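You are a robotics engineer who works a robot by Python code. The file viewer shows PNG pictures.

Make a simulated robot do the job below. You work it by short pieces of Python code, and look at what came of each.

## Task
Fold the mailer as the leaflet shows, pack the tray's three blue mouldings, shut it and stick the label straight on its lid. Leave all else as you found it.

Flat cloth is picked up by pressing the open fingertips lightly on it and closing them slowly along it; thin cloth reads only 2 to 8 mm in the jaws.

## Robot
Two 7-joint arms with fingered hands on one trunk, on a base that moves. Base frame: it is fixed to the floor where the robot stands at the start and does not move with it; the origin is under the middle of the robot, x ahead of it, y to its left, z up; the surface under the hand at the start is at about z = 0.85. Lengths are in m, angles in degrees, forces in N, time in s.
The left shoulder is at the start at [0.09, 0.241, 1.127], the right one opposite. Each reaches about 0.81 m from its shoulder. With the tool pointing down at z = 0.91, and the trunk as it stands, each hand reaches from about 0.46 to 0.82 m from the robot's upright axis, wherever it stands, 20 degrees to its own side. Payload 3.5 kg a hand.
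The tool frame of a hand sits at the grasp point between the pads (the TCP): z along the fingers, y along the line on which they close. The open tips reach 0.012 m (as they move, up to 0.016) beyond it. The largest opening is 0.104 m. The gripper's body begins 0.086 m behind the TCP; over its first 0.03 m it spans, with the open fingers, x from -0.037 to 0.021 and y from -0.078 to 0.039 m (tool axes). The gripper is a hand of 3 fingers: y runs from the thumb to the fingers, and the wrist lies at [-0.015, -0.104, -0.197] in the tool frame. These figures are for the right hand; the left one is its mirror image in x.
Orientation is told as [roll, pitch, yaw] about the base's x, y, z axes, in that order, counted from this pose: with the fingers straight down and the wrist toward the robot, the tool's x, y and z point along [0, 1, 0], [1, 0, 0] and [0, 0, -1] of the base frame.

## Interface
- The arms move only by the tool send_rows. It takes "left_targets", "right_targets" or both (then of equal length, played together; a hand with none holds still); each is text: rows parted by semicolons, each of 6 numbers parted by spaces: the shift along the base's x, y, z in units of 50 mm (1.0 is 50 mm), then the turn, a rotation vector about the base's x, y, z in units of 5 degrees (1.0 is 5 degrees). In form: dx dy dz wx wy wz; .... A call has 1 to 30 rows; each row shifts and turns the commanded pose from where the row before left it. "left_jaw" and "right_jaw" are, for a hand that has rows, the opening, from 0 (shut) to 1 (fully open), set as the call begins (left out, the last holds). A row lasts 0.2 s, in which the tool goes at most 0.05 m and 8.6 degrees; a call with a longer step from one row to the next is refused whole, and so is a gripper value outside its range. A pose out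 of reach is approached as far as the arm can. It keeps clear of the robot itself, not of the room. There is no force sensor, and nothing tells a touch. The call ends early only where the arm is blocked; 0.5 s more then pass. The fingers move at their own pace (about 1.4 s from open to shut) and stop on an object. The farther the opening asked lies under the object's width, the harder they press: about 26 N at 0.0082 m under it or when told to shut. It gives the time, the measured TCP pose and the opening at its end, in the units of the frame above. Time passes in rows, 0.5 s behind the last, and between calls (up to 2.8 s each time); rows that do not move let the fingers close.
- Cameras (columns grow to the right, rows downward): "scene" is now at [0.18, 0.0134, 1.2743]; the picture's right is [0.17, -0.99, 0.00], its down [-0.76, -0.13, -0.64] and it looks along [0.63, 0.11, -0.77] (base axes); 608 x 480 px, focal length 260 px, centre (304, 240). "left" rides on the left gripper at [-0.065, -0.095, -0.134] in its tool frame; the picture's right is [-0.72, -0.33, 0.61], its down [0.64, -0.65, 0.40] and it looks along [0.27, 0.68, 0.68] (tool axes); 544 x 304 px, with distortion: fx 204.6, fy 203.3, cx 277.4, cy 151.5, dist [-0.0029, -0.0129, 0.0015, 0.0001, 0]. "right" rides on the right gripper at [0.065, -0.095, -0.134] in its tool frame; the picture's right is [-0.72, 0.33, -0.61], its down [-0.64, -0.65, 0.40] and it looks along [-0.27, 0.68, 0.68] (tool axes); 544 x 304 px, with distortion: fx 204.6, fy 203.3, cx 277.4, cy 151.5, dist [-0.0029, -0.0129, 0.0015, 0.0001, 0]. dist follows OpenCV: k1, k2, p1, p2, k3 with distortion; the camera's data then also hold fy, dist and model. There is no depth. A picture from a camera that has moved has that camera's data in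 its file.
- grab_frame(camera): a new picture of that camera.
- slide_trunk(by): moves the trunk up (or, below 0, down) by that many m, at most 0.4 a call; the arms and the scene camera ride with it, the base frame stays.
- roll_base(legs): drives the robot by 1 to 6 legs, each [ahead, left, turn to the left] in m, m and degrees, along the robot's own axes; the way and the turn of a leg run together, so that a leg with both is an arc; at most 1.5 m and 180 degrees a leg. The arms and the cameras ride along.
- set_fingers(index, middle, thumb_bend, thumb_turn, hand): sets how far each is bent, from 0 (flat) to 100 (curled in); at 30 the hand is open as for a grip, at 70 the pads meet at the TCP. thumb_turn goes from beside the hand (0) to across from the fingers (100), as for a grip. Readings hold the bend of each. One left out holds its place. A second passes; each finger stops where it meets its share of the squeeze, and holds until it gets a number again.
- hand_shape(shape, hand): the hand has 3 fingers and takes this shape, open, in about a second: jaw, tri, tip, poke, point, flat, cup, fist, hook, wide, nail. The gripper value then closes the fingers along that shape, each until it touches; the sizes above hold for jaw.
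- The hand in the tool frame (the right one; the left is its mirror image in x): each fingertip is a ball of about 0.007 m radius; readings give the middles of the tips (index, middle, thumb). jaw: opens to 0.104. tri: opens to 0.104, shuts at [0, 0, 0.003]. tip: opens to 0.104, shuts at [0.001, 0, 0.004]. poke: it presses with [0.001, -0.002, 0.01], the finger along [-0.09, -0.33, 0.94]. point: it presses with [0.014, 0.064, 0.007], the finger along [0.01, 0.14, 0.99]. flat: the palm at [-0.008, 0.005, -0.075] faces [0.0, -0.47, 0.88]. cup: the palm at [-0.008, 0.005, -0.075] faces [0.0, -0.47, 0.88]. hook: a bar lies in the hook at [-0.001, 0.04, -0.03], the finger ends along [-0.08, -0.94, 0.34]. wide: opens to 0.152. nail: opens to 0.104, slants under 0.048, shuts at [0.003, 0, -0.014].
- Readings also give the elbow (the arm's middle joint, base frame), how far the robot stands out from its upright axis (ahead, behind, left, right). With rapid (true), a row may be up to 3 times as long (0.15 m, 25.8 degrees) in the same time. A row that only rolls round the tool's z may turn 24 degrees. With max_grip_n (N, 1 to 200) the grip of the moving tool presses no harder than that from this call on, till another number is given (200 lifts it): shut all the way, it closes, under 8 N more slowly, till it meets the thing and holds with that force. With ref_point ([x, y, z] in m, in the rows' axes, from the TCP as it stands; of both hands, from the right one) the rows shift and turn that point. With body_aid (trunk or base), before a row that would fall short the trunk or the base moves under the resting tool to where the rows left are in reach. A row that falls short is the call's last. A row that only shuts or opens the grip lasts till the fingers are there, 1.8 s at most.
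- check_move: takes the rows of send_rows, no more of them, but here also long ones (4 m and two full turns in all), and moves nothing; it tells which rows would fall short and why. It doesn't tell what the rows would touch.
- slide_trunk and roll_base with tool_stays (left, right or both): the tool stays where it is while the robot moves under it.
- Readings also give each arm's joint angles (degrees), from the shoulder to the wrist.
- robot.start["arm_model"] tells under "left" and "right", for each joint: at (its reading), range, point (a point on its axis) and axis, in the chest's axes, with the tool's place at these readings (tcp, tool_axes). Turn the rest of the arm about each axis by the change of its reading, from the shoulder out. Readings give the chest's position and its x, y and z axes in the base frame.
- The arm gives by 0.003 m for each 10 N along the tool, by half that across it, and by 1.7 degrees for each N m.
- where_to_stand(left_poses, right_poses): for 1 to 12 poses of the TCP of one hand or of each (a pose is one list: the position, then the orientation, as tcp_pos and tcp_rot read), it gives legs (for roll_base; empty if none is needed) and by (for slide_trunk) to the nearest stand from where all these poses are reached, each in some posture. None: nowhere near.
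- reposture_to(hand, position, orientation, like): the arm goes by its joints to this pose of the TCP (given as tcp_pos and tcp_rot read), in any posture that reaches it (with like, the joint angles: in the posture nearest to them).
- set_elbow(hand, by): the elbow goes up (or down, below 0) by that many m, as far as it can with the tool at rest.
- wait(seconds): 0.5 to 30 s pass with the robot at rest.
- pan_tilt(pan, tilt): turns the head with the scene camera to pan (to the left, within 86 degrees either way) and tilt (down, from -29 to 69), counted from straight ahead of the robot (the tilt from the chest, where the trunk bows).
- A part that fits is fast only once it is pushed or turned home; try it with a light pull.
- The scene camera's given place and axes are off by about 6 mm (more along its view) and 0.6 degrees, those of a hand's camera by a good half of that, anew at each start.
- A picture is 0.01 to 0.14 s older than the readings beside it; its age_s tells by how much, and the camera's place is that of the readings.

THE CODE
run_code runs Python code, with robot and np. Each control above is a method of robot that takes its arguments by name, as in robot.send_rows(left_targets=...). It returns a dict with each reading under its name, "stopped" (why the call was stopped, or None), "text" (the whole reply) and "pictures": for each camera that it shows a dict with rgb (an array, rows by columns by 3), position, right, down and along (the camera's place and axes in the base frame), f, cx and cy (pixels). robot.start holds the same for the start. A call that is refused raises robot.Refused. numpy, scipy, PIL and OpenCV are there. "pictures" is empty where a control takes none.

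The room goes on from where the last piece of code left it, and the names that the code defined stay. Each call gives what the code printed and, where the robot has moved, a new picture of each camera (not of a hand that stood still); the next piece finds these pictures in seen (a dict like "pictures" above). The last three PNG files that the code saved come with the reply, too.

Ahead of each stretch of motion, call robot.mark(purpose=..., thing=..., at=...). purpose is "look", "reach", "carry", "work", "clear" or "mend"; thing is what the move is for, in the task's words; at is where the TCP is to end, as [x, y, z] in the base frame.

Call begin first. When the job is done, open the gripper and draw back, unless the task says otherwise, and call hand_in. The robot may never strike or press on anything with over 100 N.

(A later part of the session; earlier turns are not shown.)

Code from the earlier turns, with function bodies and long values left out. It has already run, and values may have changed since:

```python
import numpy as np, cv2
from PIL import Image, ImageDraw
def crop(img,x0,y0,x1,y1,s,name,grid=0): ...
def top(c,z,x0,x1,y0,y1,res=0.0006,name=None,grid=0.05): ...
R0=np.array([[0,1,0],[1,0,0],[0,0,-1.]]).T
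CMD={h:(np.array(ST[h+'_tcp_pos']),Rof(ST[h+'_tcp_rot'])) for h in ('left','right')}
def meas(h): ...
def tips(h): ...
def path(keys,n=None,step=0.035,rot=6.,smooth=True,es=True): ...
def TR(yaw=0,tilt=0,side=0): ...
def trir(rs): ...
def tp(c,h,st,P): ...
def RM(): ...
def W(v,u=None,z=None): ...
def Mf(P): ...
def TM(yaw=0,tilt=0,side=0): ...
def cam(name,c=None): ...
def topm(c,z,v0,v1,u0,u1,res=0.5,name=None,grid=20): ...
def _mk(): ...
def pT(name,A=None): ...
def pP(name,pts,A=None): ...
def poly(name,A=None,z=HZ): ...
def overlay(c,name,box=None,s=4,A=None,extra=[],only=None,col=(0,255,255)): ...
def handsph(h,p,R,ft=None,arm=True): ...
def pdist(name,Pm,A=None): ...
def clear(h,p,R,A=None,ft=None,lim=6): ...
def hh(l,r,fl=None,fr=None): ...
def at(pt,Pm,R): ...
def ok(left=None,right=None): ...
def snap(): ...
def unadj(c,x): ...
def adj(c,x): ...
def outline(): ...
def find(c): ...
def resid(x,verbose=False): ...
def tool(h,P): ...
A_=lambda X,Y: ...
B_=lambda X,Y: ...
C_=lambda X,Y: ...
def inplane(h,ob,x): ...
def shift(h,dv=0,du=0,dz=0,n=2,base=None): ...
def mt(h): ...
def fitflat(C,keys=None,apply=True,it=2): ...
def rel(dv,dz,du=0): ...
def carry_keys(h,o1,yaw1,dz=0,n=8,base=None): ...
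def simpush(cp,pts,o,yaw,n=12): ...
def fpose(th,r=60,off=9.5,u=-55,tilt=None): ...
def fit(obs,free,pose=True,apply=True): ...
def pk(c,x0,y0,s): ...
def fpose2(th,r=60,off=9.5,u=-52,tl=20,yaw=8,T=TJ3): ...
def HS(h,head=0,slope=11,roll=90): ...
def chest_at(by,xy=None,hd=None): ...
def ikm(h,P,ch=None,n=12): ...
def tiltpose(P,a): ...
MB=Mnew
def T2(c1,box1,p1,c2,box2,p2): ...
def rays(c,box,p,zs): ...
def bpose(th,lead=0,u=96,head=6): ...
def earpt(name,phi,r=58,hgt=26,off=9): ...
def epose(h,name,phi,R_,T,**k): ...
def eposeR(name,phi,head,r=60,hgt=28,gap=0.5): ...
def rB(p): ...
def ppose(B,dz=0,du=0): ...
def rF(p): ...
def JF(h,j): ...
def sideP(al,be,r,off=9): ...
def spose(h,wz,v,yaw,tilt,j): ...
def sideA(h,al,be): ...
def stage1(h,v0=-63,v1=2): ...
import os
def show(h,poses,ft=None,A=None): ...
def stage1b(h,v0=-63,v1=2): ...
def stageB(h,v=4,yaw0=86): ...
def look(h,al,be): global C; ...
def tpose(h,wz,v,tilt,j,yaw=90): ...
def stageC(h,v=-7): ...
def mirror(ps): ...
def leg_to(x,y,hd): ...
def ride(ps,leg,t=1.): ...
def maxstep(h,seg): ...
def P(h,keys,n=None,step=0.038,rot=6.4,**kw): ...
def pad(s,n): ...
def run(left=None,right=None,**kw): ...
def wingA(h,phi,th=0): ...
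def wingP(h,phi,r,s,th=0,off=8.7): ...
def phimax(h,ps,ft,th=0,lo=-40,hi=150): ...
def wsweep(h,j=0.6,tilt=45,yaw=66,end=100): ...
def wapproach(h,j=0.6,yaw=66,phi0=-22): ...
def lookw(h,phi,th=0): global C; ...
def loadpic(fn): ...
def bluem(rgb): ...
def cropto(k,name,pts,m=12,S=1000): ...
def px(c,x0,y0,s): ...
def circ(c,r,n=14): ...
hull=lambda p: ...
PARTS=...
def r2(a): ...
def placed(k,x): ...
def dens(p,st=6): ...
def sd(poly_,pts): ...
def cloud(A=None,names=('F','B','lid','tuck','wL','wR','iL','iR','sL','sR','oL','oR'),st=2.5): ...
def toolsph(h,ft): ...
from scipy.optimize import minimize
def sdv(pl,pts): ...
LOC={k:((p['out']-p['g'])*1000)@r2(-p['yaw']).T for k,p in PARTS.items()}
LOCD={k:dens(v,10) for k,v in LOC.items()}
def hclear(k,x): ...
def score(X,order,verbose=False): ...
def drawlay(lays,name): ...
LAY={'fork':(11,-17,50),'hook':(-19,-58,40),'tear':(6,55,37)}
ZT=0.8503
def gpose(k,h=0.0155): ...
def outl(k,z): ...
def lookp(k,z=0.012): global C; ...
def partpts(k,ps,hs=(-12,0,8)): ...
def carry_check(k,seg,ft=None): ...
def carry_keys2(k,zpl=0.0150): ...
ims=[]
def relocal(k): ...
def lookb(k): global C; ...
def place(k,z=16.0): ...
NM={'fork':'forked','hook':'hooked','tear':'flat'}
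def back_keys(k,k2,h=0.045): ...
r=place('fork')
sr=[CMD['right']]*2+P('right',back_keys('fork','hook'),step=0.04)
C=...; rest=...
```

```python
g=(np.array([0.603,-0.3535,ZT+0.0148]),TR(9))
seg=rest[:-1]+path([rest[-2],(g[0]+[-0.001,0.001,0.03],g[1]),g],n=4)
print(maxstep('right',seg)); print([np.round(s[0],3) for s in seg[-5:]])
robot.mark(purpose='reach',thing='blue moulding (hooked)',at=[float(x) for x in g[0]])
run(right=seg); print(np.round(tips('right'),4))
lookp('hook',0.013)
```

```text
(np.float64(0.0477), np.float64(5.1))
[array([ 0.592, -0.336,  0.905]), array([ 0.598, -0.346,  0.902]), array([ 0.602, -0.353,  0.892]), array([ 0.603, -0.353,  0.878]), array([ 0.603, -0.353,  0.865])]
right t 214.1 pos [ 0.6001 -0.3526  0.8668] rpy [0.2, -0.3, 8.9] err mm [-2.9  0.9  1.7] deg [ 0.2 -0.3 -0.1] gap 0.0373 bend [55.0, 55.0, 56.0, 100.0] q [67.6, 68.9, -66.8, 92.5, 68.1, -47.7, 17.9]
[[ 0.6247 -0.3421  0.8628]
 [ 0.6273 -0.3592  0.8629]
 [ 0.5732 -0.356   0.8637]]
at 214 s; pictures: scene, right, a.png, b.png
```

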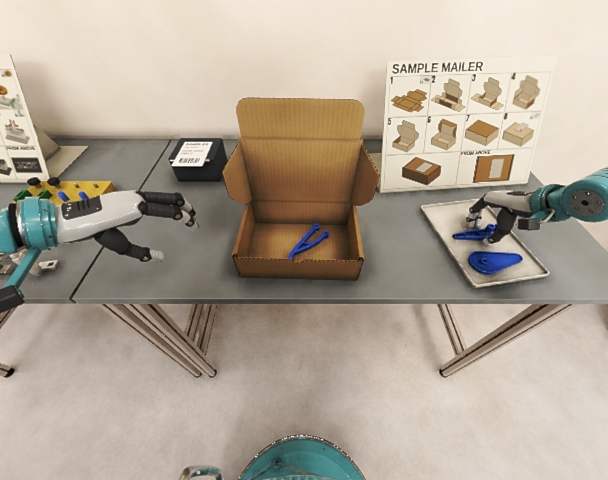

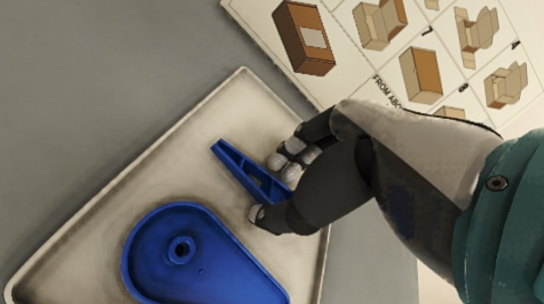

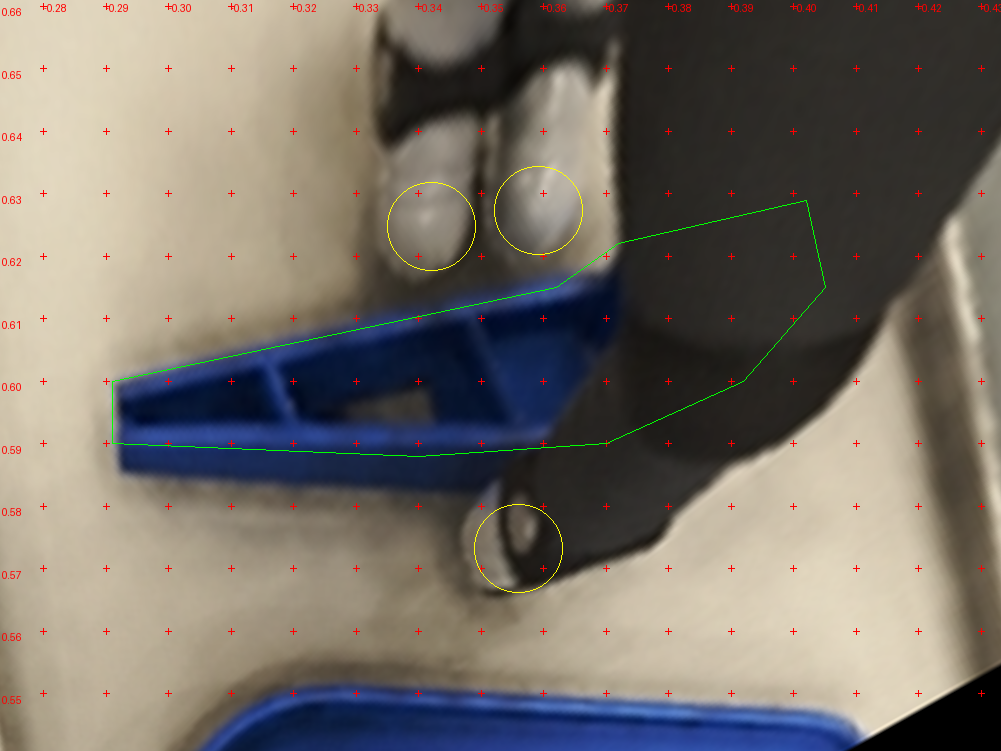

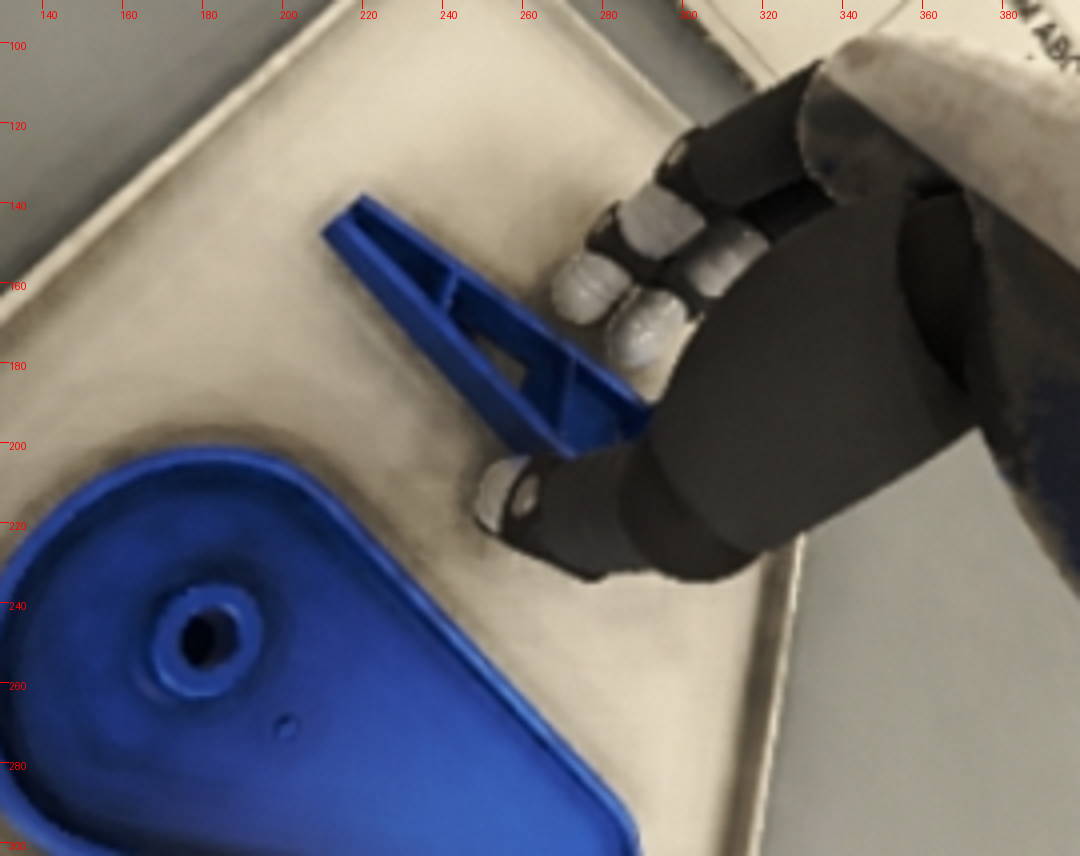

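```python
C_hk=C
g=(np.array([0.6035,-0.3535,ZT+0.0128]),TR(9))
run(right=[g]*3,rj=0.05,max_grip_n=12); print(np.round(tips('right'),4))
PARTS['hook'].update(g=(0.601,-0.3526),w=24); relocal('hook')
TS={k:toolsph('right',JF('right',(p['w']+9)/104)) for k,p in PARTS.items()}
TP={k:(np.array(JF('right',(PARTS[k]['w']+9)/104))*1000@R0.T)[:,:2] for k in PARTS}
FK=np.array([7.,-15.5,53])
def sc2(x,v=False):
    X=np.r_[FK,x].reshape(3,3); order=('fork','hook','tear')
    Rr=[r2(x[2]).T for x in X]; pl=[LOC[k]@R+x[:2] for k,x,R in zip(order,X,Rr)]; pd=[LOCD[k]@R+x[:2] for k,x,R in zip(order,X,Rr)]; s=[]
    for i in (1,2):
        k=order[i]; x=X[i]; p=pl[i]; s+=[min(p[:,0].min()+68,75.5-p[:,0].max(),104-np.abs(p[:,1]).max()),hclear(k,x)]
        tp=TP[k]@Rr[i]+x[:2]
        for j in range(i): s+=[min(sdv(pl[j],pd[i]).min(),sdv(p,pd[j]).min()),sdv(pl[j],tp).min()-7+3]
    if v: print(np.round(s,1))
    return np.log(np.exp(-np.array(s)/1.5).sum())*1.5
o=minimize(sc2,[-20,-59,43,6,56,37],method='Nelder-Mead',options=dict(maxfev=900,initial_simplex=np.vstack([[-20,-59,43,6,56,37],np.array([-20,-59,43,6,56,37])+3*np.eye(6)])))
print(np.round(o.x,1)); sc2(o.x,True)
LAY['hook']=tuple(o.x[:3]); LAY['tear']=tuple(o.x[3:])
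sr=P('right',carry_keys2('hook',0.0152),step=0.04); carry_check('hook',sr); print(len(sr),ok(right=sr))
top(C_hk['right'],ZT+0.012,0.48,0.57,-0.43,-0.28,res=0.00016,name='a.png',grid=0.01)
I=Image.open('a.png'); d=ImageDraw.Draw(I); d.polygon([((-0.28-p[1])/0.00016,(0.57-p[0])/0.00016) for p in PARTS['tear']['out']],outline=(0,255,0)); I.save('a.png')
```

```text
right t 215.2 pos [ 0.6002 -0.3527  0.8667] rpy [0.1, 0.1, 8.9] err mm [-3.3  0.8  3.6] deg [ 0.1  0.1 -0.1] gap 0.0191 bend [64.0, 64.0, 61.0, 100.0] q [67.7, 68.7, -66.8, 92.3, 68.2, -47.9, 17.7]
[[ 0.6142 -0.344   0.8633]
 [ 0.6162 -0.3611  0.8621]
 [ 0.5797 -0.3559  0.8642]]
[-19.9 -58.6  39.5   5.4  56.6  35.4]
[ 7.4  8.9 17.5  7.6 10.6  7.8  9.2  8.9 60.1 44. ]
[  55. -409.   35.] 9.0 part 228 {}
[  53. -407.   51.] 10.0 part 225 {}
[  43. -390.   65.] 12.0 part 205 {}
[  23. -357.   78.] 14.0 part 171 {}
[  -0. -316.   88.] 16.0 part 132 {}
[ -19. -278.   96.] 19.0 part 99 {}
[ -39. -239.  103.] 22.0 part 63 {}
[ -56. -198.  109.] 25.0 part 31 {}
[ -66. -157.  112.] 28.0 part 24 {}
[ -58. -116.  112.] 33.0 part 24 {}
[-39. -82. 112.] 37.0 part 19 {}
[-22. -61.  90.] 37.0 part 10 {}
[-20. -59.  61.] 37.0 part 12 {}
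[-20. -59.  35.] 37.0 part 12 {}
[-20. -59.  15.] 37.0 part 12 {'base': ('middletip', 0.6), 'F': ('thumb', 10.6), 'sR': ('thumb', 11.6), 'iR': ('thumb', 10.5), 'table': ('middletip', 3.6)}
15 True
at 215 s; pictures: scene, right, a.png
```

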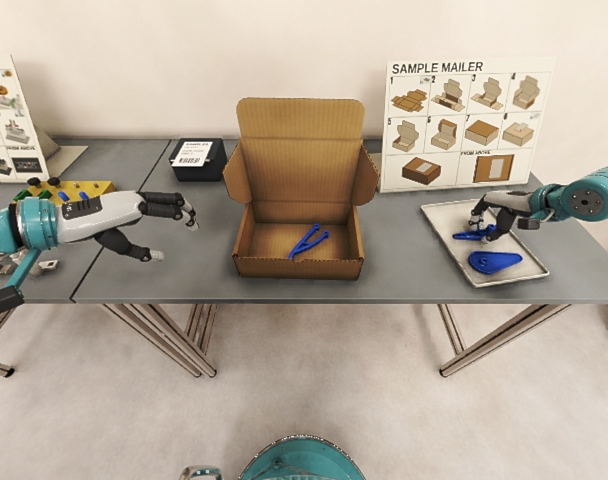

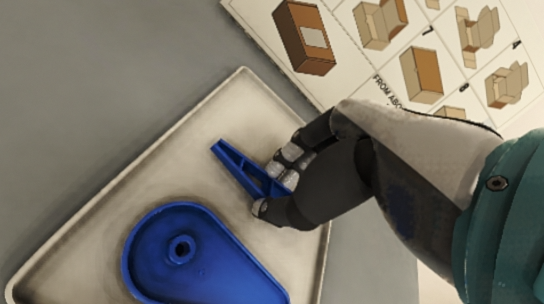

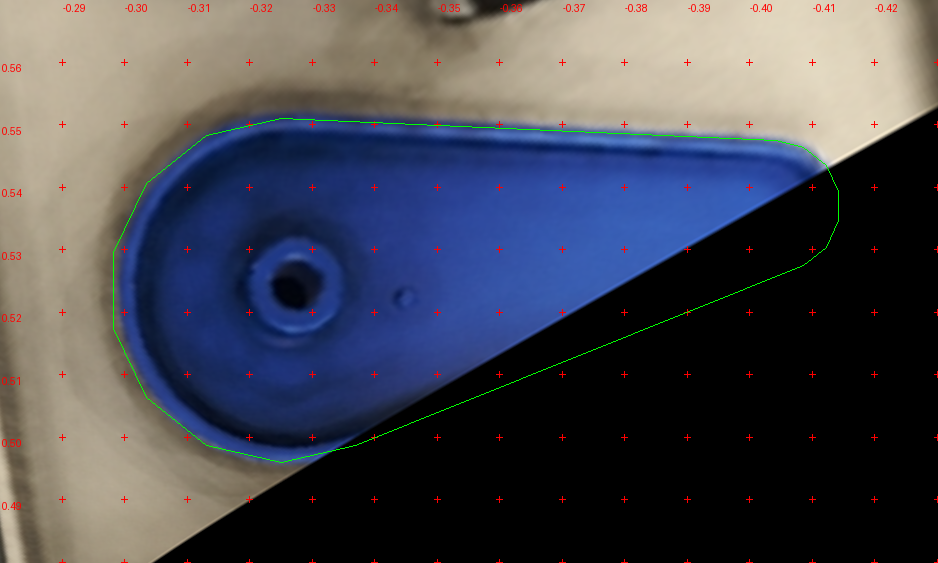

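```python
v,u,yw=LAY['hook']; LAY['hook']=(v+2,u-1.4,yw)   # the right arm lands 2 mm short and 1.4 mm left here
sr=P('right',carry_keys2('hook',0.0152),step=0.04)
robot.mark(purpose='carry',thing='blue moulding (hooked)',at=[float(x) for x in sr[-1][0]])
run(right=sr[:len(sr)-3])
lookb('hook')
```

```text
right t 218.1 pos [ 0.5384 -0.0027  0.9383] rpy [0.0, -0.1, 37.4] err mm [-2.6  1.7 -2. ] deg [ 0.1 -0.1 -0. ] gap 0.0174 bend [64.0, 63.0, 61.0, 100.0] q [81.8, 34.3, -73.0, 113.1, 56.0, -72.4, 39.5]
at 218 s; pictures: scene, right, a.png, b.png
```

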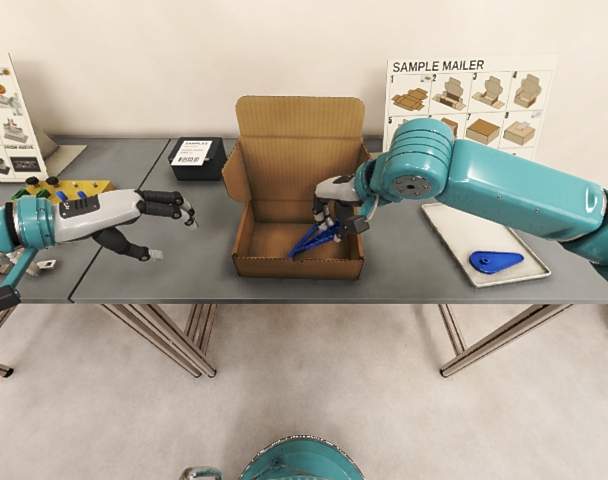

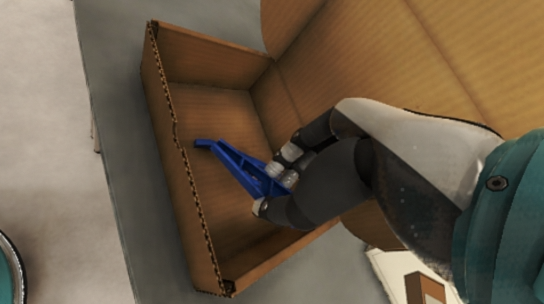

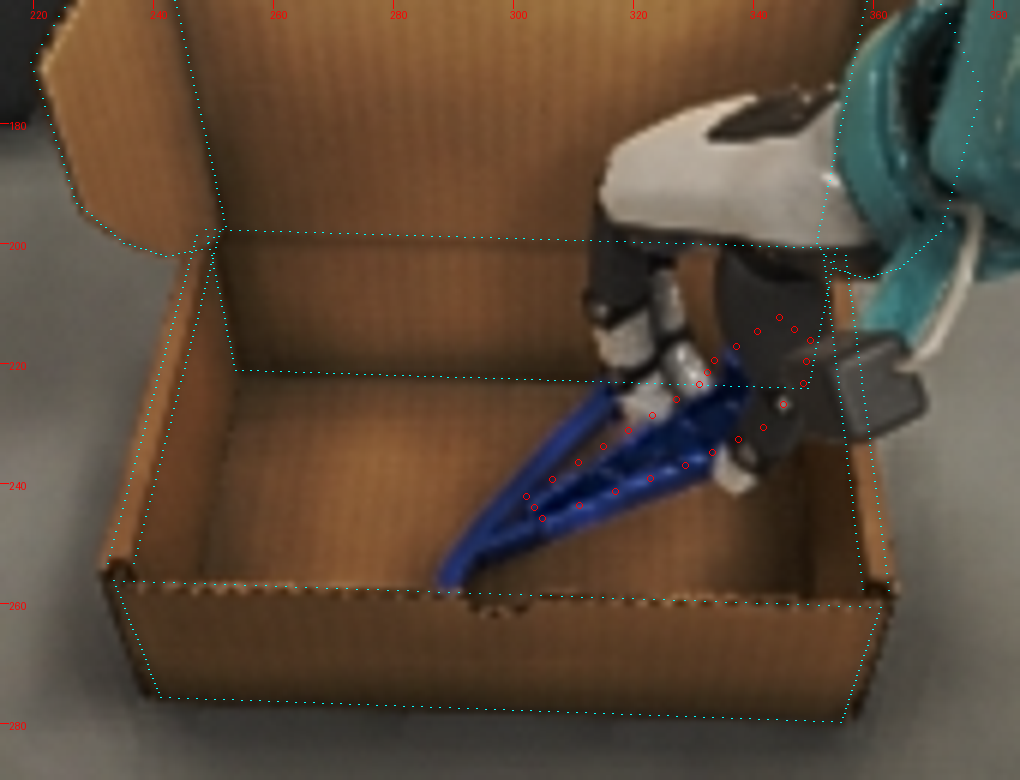

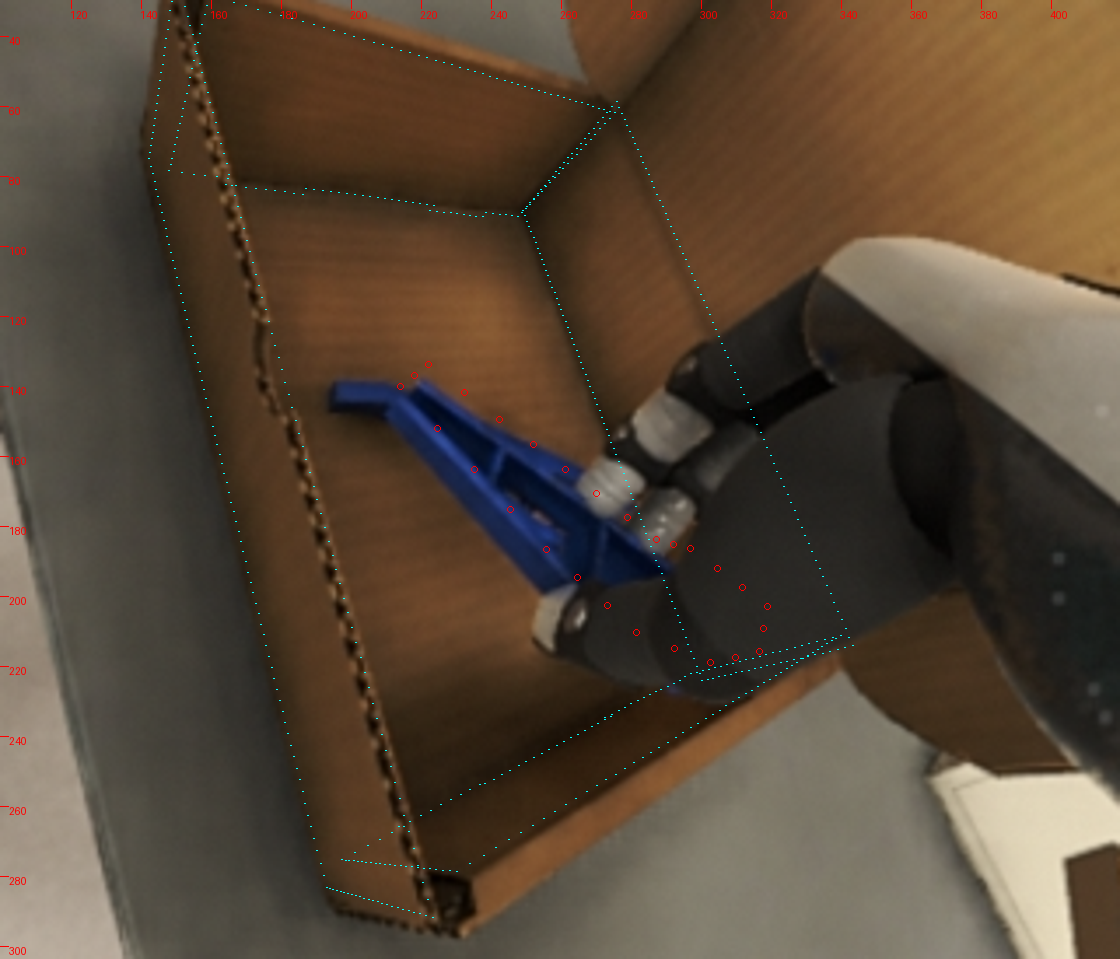

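```python
r=place('hook',16.8)
print(np.round(Mf(tips('right')),1).tolist())
PARTS['tear'].update(g=(0.5255,-0.337),yaw=6); relocal('tear')
sr=[CMD['right']]*2+P('right',back_keys('hook','tear',0.045),step=0.04)
show('right',sr[:9],JF('right',.3))
if not r.get('stopped') and abs(Mf(meas('right')[0])[2]-16)<3:
    robot.mark(purpose='clear',thing='blue moulding (hooked)',at=[float(x) for x in sr[4][0]])
    r=run(right=sr[:5],rj=0.3,max_grip_n=200)
    C=snap(); v,u,yw=LAY['hook']; ex=list(partpts('hook',(W(v-2,u+1.4,15),TM(yw)),(0,)))
    overlay(C['right'],'c.png',box=(100,30,420,304),s=3.5,only=['B','F','iL','iR'],extra=ex)
    if not r.get('stopped'):
        robot.mark(purpose='reach',thing='blue moulding (flat)',at=[float(x) for x in gpose('tear')[0]])
        run(right=sr[5:],rj=0.64)
        lookp('tear',0.013)
```

```text
right t 219.3 pos [0.5408 0.0005 0.8661] rpy [0.2, -0.4, 37.4] err mm [-2.7  2.3 -1. ] deg [ 0.4 -0.2 -0. ] gap 0.0178 bend [64.0, 63.0, 61.0, 100.0] q [74.2, 33.7, -77.5, 109.2, 46.9, -64.5, 39.5]
[[-13.0, -43.1, 12.5], [-1.2, -55.8, 12.0], [-36.6, -70.2, 12.2]]
[ 0.544 -0.002  0.867] [ 0.  0. 37.] tips [[-4, -41, 13], [7, -54, 13], [-36, -75, 14]] {'base': ('indextip', 2.8), 'table': ('indextip', 5.8)}
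[ 0.544 -0.002  0.867] [ 0.  0. 37.] tips [[-4, -41, 13], [7, -54, 13], [-36, -75, 14]] {'base': ('indextip', 2.8), 'table': ('indextip', 5.8)}
[ 0.544 -0.002  0.889] [ 0.  0. 37.] tips [[-4, -41, 35], [7, -54, 35], [-36, -75, 36]] {}
[ 0.543 -0.003  0.92 ] [ 0.  0. 37.] tips [[-5, -42, 66], [6, -55, 66], [-37, -76, 67]] {}
[ 0.537 -0.009  0.949] [ 0.  0. 36.] tips [[-10, -49, 95], [0, -62, 95], [-43, -82, 96]] {}
[ 0.516 -0.044  0.958] [ 0.  0. 31.] tips [[-29, -86, 104], [-19, -100, 104], [-64, -116, 105]] {}
[ 0.498 -0.086  0.956] [ 0.  0. 27.] tips [[-43, -130, 102], [-35, -145, 102], [-81, -158, 103]] {}
[ 0.497 -0.131  0.953] [ 0.  0. 23.] tips [[-42, -176, 99], [-35, -191, 99], [-82, -201, 100]] {}
[ 0.501 -0.177  0.947] [ 0.  0. 19.] tips [[-35, -223, 93], [-29, -239, 93], [-76, -245, 94]] {}
right t 221.6 pos [ 0.5359 -0.0077  0.9495] rpy [-0.1, -0.3, 36.1] err mm [-1.   1.4  0.7] deg [ 0.1 -0.3  0.1] gap 0.0297 bend [57.0, 58.0, 59.0, 100.0] q [83.0, 35.0, -72.7, 114.8, 56.3, -73.9, 41.6]
right t 223.9 pos [ 0.5235 -0.337   0.8947] rpy [0.1, -0.1, 5.9] err mm [-2.   0.  -0.6] deg [ 0.1 -0.1 -0.1] gap 0.0676 bend [45.0, 44.0, 44.0, 100.0] q [66.9, 83.1, -67.6, 115.8, 61.7, -50.4, 35.4]
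at 224 s; pictures: scene, right, c.png, a.png, b.png
```

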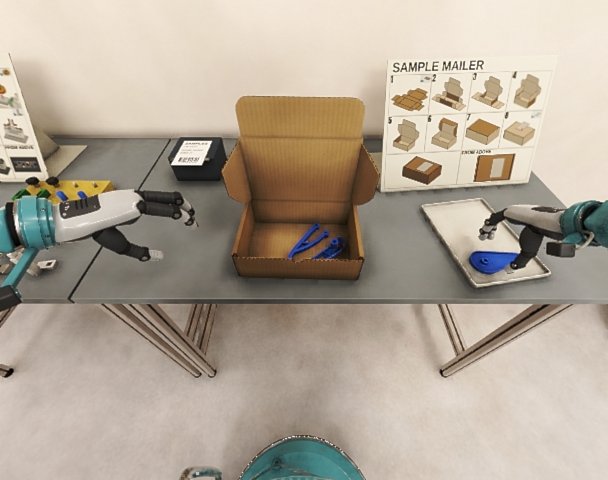

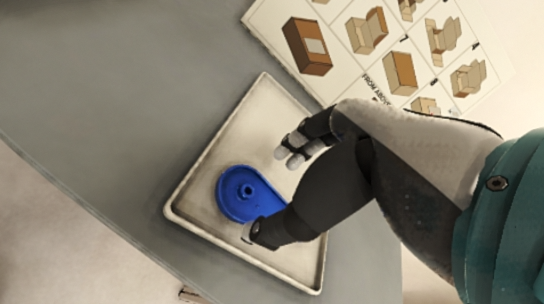

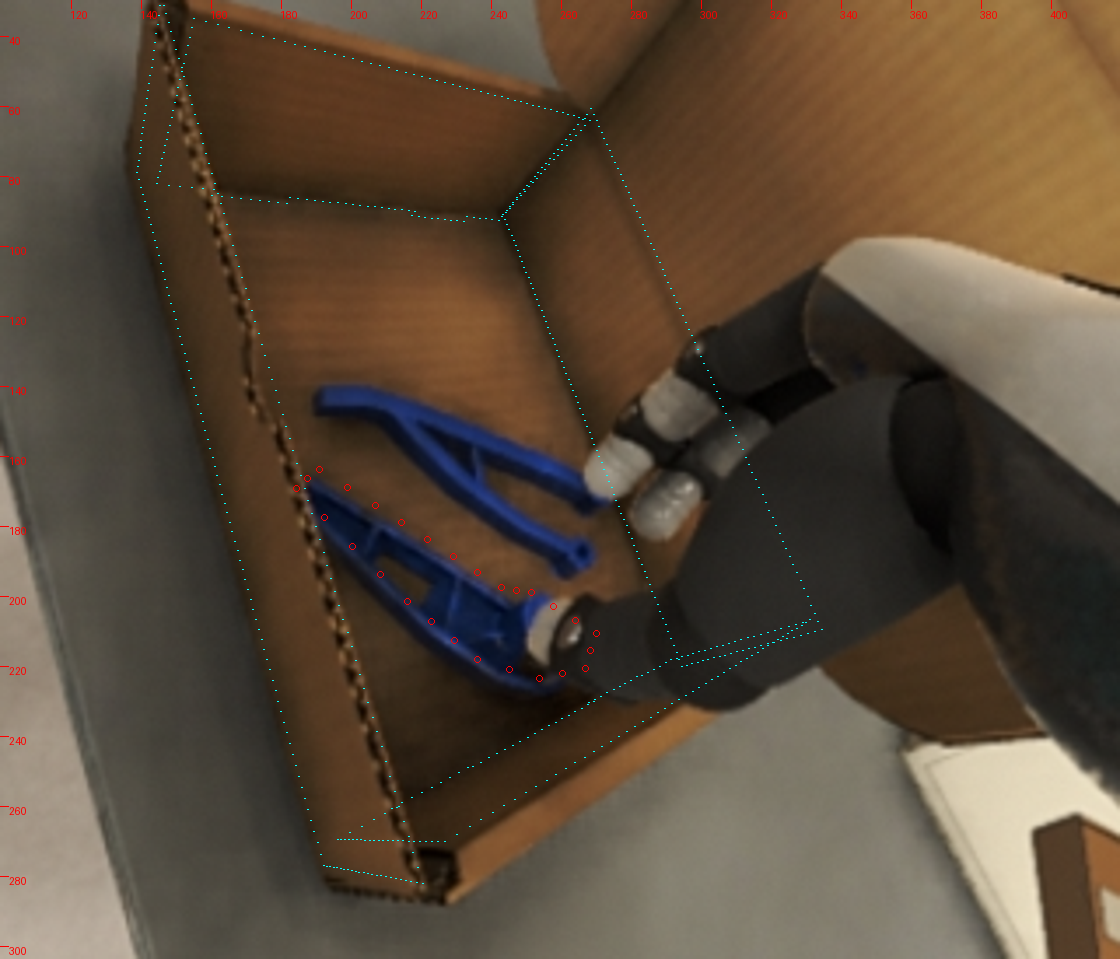

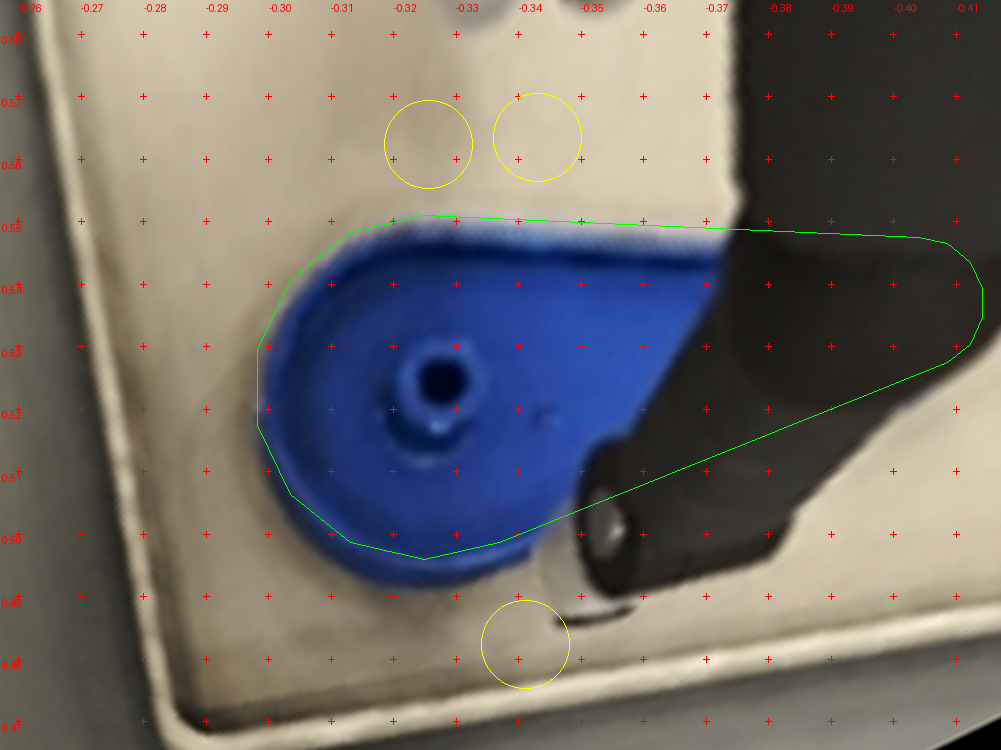

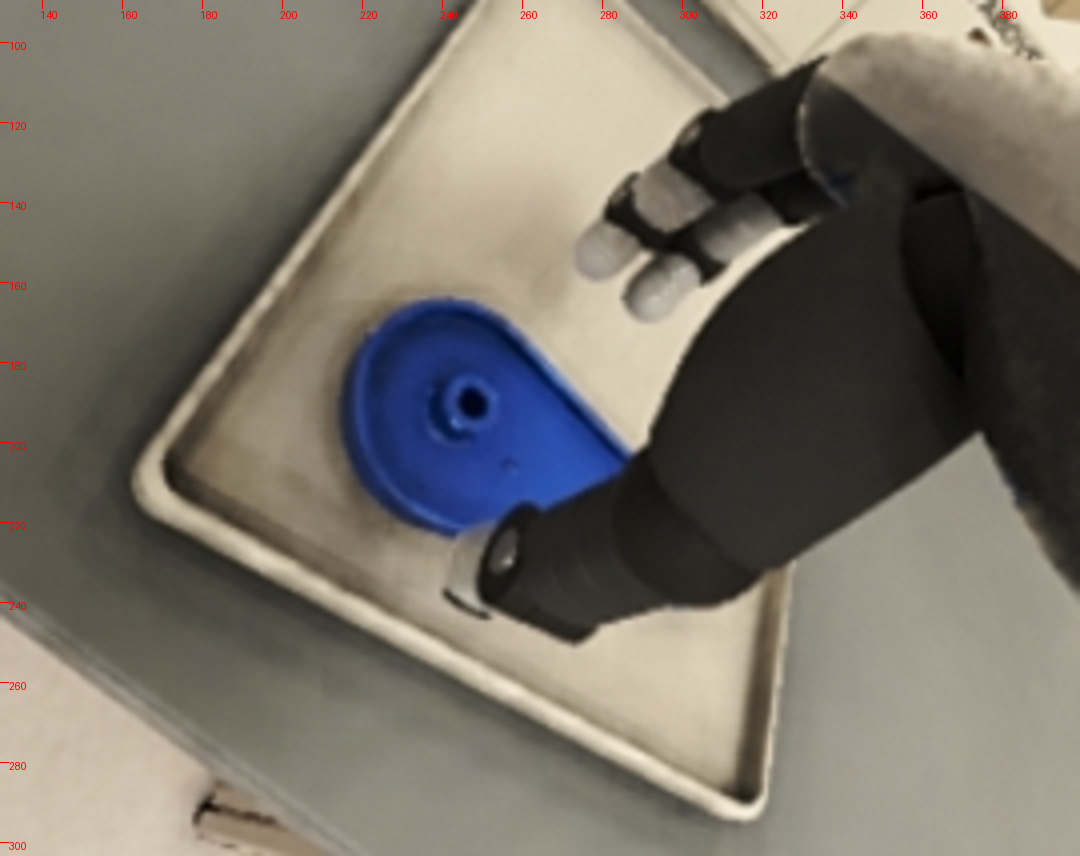

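```python
g=(np.array([0.5285,-0.338,ZT+0.0122]),TR(6,1))
robot.mark(purpose='reach',thing='blue moulding (flat)',at=[float(x) for x in g[0]])
r=run(right=P('right',[(g[0]+[0,0,0.016],g[1]),g],n=4),rj=0.56); print(np.round(tips('right'),4))
lookp('tear',0.010)
```

```text
right t 225.1 pos [ 0.5285 -0.3349  0.8662] rpy [0.1, -0.7, 5.8] err mm [0.  3.1 3.7] deg [ 0.1  0.3 -0.2] gap 0.0565 bend [48.0, 48.0, 50.0, 100.0] q [63.5, 81.4, -69.3, 113.6, 56.8, -45.9, 37.7]
[[ 0.5637 -0.3258  0.8627]
 [ 0.5657 -0.3426  0.8631]
 [ 0.4911 -0.3386  0.8628]]
at 225 s; pictures: scene, right, a.png, b.png
```

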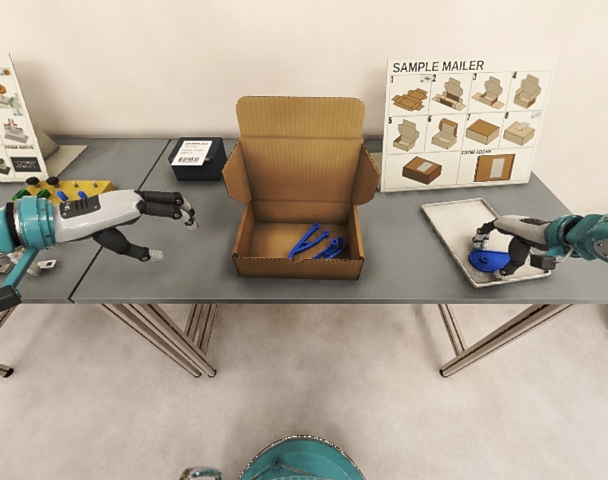

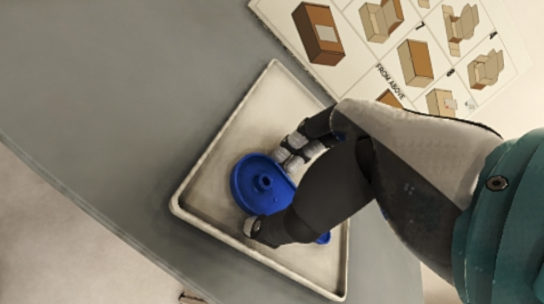

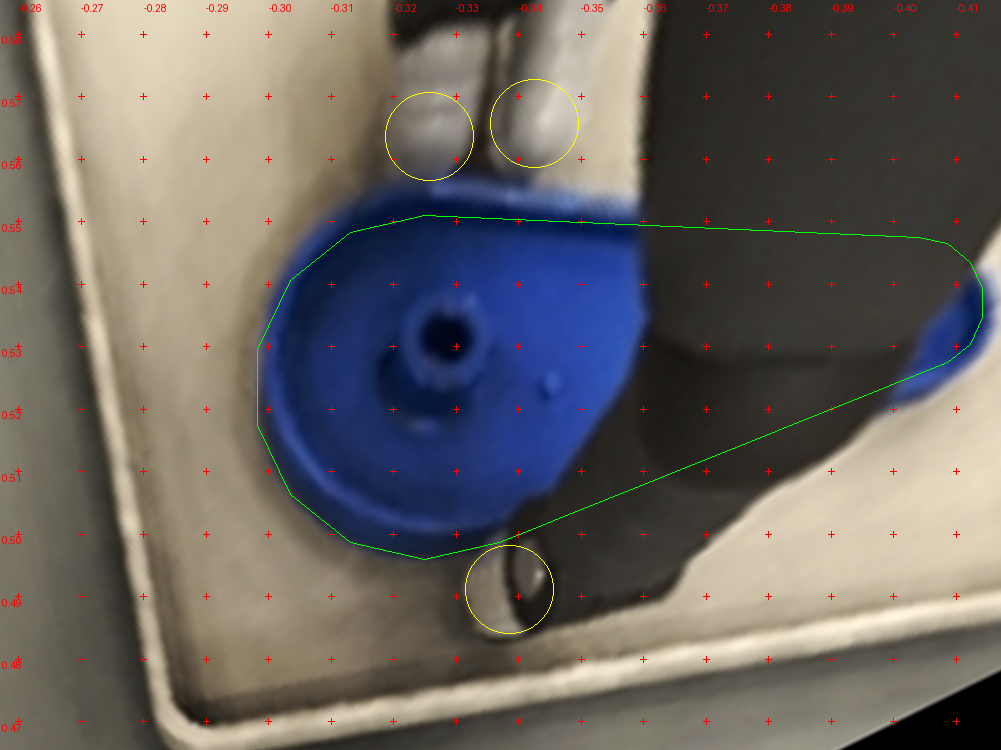

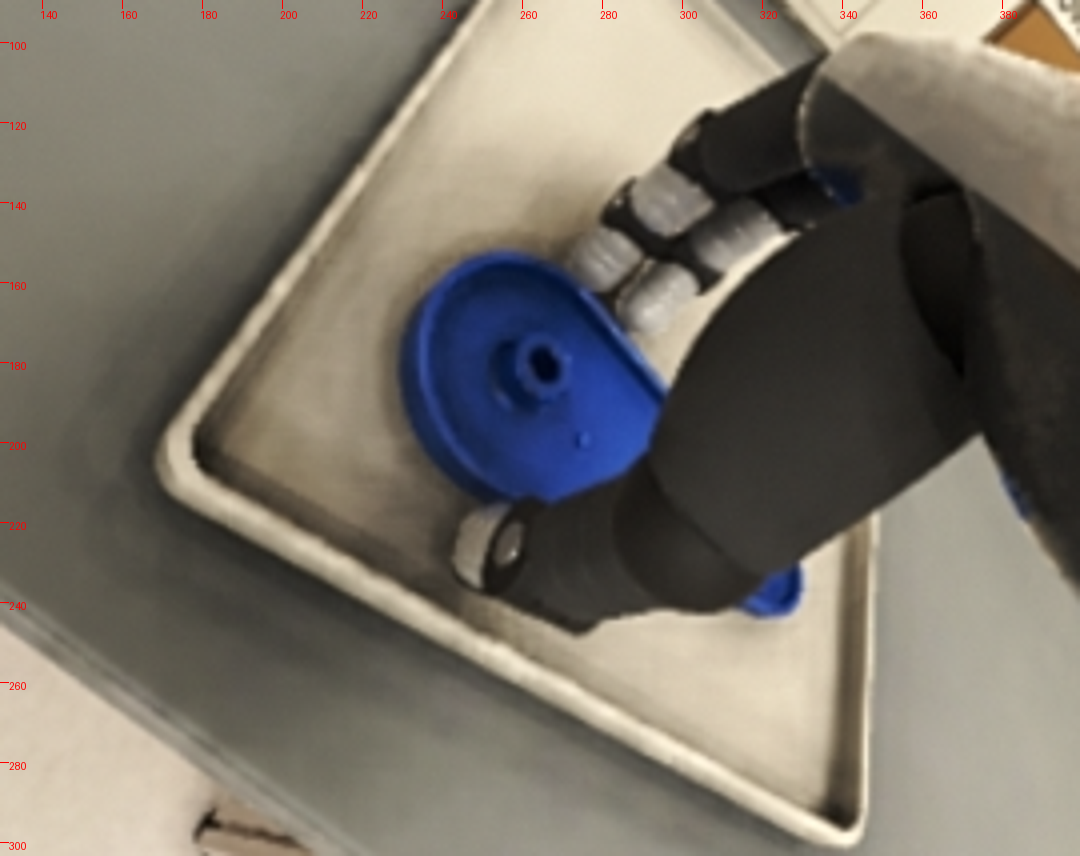

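```python
g2=(g[0]+[0,-0.001,0.0008],g[1])
run(right=[g2]*3,rj=0.3,max_grip_n=12); print(np.round(tips('right'),4))
robot.mark(purpose='carry',thing='blue moulding (flat)',at=[float(x) for x in W(LAY['tear'][0],LAY['tear'][1],15)])
run(right=[(g2[0]+[0,0,dz],g2[1]) for dz in (0.008,0.018,0.03)]); print(np.round(tips('right'),4))
lookp('tear',0.010+0.027)
crop(C['scene']['rgb'],430,200,570,310,7,'c.png',20)
```

```text
right t 226.2 pos [ 0.527  -0.3364  0.8662] rpy [0.1, -0.7, 5.8] err mm [-1.5  2.6  2.9] deg [ 0.1  0.3 -0.2] gap 0.0472 bend [54.0, 55.0, 50.0, 100.0] q [63.4, 81.7, -69.3, 113.7, 56.9, -45.7, 37.6]
[[ 0.554  -0.3274  0.862 ]
 [ 0.5539 -0.3449  0.8622]
 [ 0.4922 -0.3399  0.8621]]
right t 227.3 pos [ 0.5258 -0.3371  0.8943] rpy [0.1, -1.0, 5.8] err mm [-2.7  1.9  1. ] deg [ 0.1  0.  -0.2] gap 0.0468 bend [54.0, 55.0, 50.0, 100.0] q [65.5, 83.4, -67.0, 115.9, 60.3, -48.9, 36.2]
[[ 0.5528 -0.3281  0.8903]
 [ 0.5528 -0.3456  0.8904]
 [ 0.49   -0.3413  0.8907]]
at 227 s; pictures: scene, right, a.png, b.png, c.png
```

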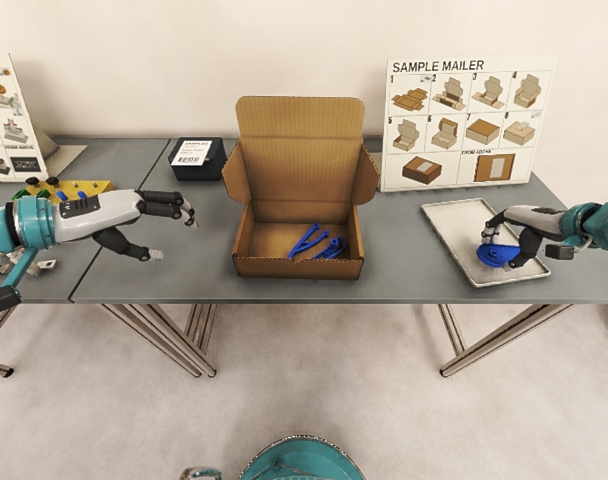

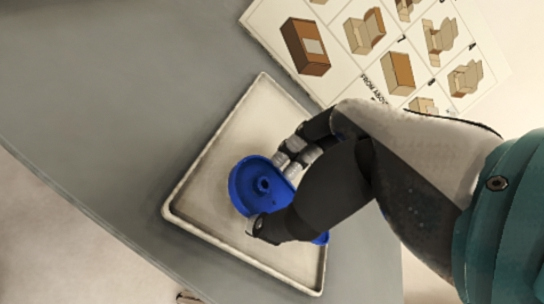

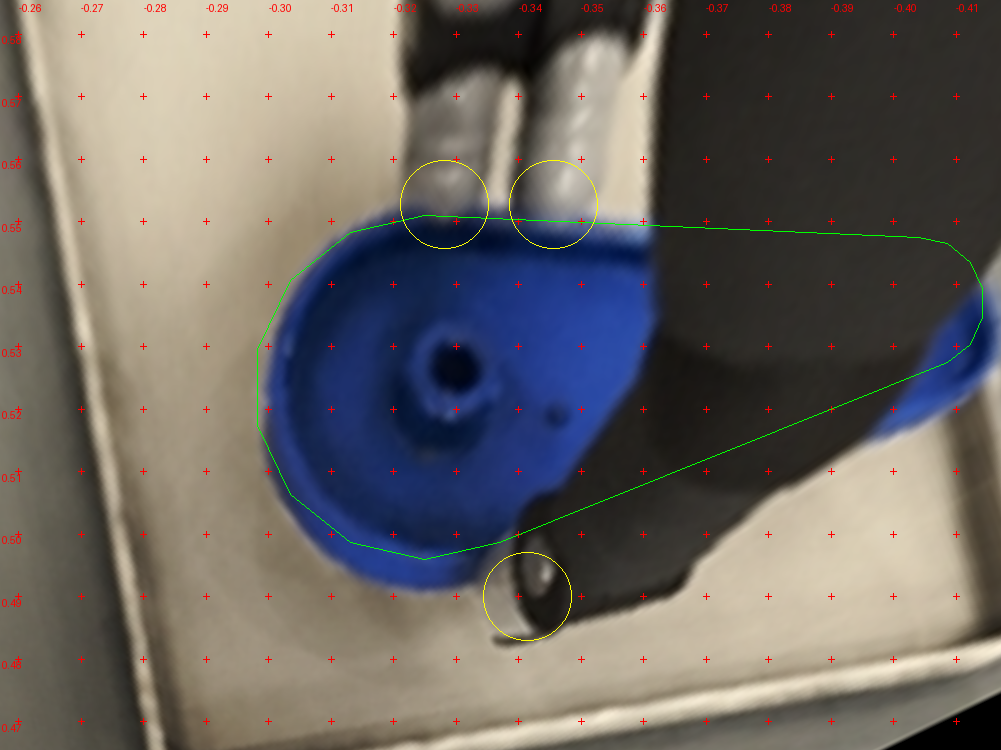

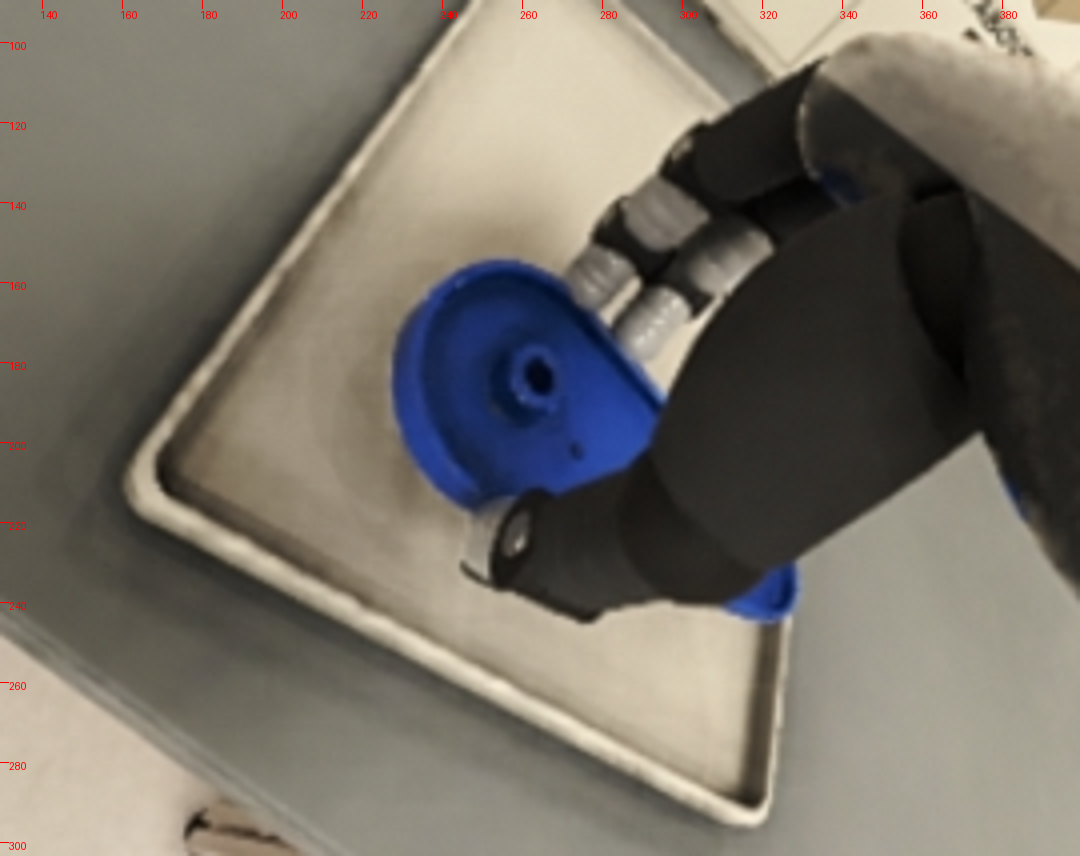

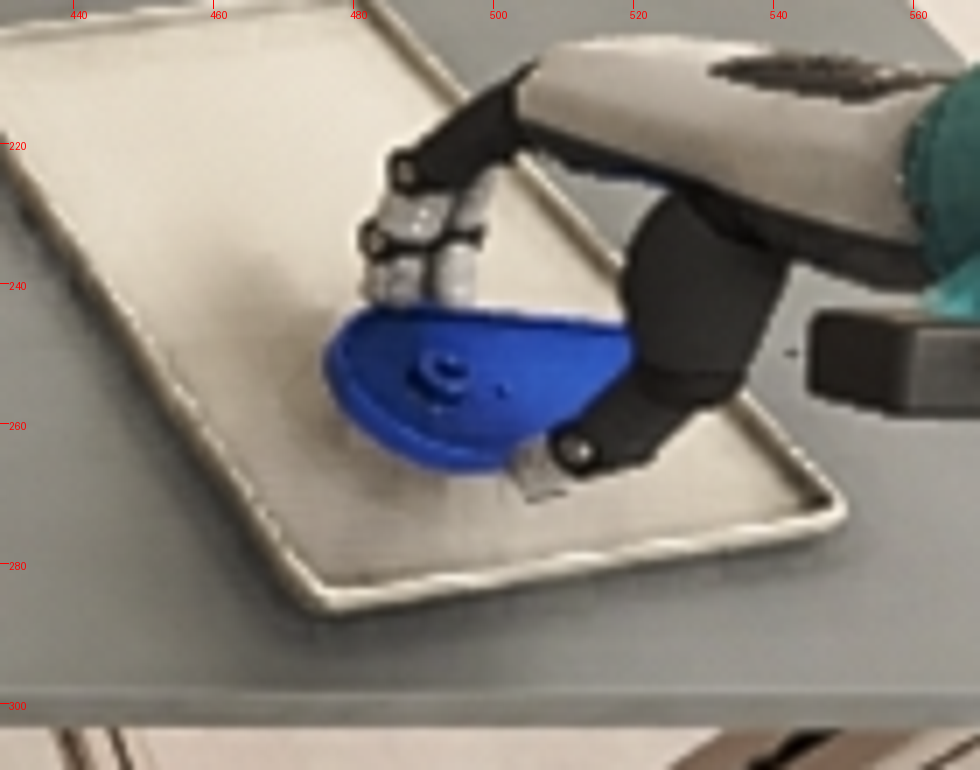

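```python
PARTS['tear'].update(g=(0.5280,-0.337),yaw=8,w=50); relocal('tear')
TS['tear']=toolsph('right',JF('right',0.56)); TP['tear']=(np.array(JF('right',0.56))*1000@R0.T)[:,:2]
HK=[-21,-60,39.5]; x0=np.array([6,56,37.])
o=minimize(lambda x:sc2(np.r_[HK,x]),x0,method='Nelder-Mead',options=dict(maxfev=400,initial_simplex=np.vstack([x0,x0+3*np.eye(3)])))
print(np.round(o.x,1)); sc2(np.r_[HK,o.x],True)
LAY['tear']=(o.x[0]+2,o.x[1]-1.5,o.x[2]); v,u,yw=LAY['tear']
keys=[(W(-35,-330,80),TM(12)),(W(-58,-200,110),TM(20)),(W(-58,-110,114),TM(27)),(W(v-20,u-45,112),TM(yw-2)),(W(v,u,80),TM(yw)),(W(v,u,35),TM(yw)),(W(v,u,15),TM(yw))]
sr=P('right',keys,step=0.04); carry_check('tear',sr); print(len(sr),ok(right=sr), hh(meas('left'),sr[-1]))
```

```text
[ 5.8 56.3 36. ]
[ 6.   7.8 19.2  9.4 12.2  8.1  9.4  9.5 59.5 46.9]
[ -25. -379.   55.] 7.0 part 221 {}
[ -30. -356.   69.] 8.0 part 198 {}
[ -36. -326.   81.] 10.0 part 168 {}
[ -43. -291.   92.] 12.0 part 133 {}
[ -52. -251.  103.] 15.0 part 94 {}
[ -58. -206.  109.] 18.0 part 54 {}
[ -59. -159.  113.] 21.0 part 26 {}
[ -58. -112.  114.] 25.0 part 26 {}
[-48. -67. 114.] 27.0 part 22 {}
[-28. -24. 113.] 30.0 part 30 {}
[-11.  13. 112.] 32.0 part 34 {}
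[ 5. 48. 93.] 33.0 part 19 {}
[ 8. 55. 66.] 34.0 part 17 {}
[ 8. 55. 37.] 34.0 part 18 {}
[ 8. 55. 15.] 34.0 part 18 {'base': ('indextip', 0.5), 'iL': ('index', 12.0), 'table': ('indextip', 3.5)}
15 True (80, 'index', 'cam')
at 227 s; pictures: scene
```

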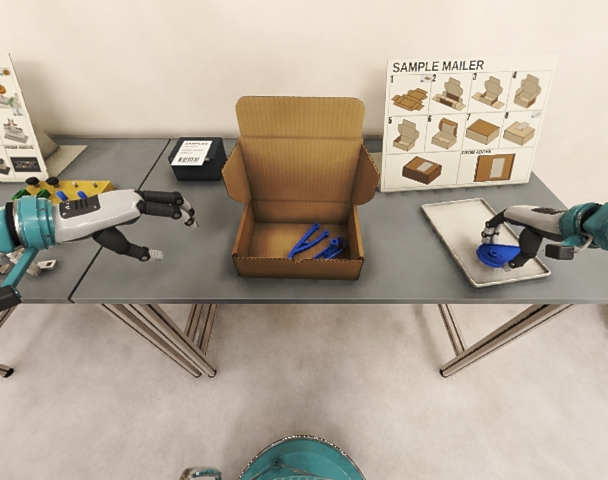

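```python
print(min(hh(meas('left'),s)[0] for s in sr))
robot.mark(purpose='carry',thing='blue moulding (flat)',at=[float(x) for x in sr[-1][0]])
run(right=sr[:len(sr)-3])
lookb('tear')
```

```text
80
right t 230.3 pos [0.5701 0.1038 0.9432] rpy [0.0, -0.2, 33.5] err mm [-0.1 -1.9  0.3] deg [ 0.1 -0.2  0.2] gap 0.0462 bend [54.0, 56.0, 51.0, 100.0] q [84.5, 12.4, -75.2, 93.5, 49.9, -75.1, 45.1]
at 230 s; pictures: scene, right, a.png, b.png
```

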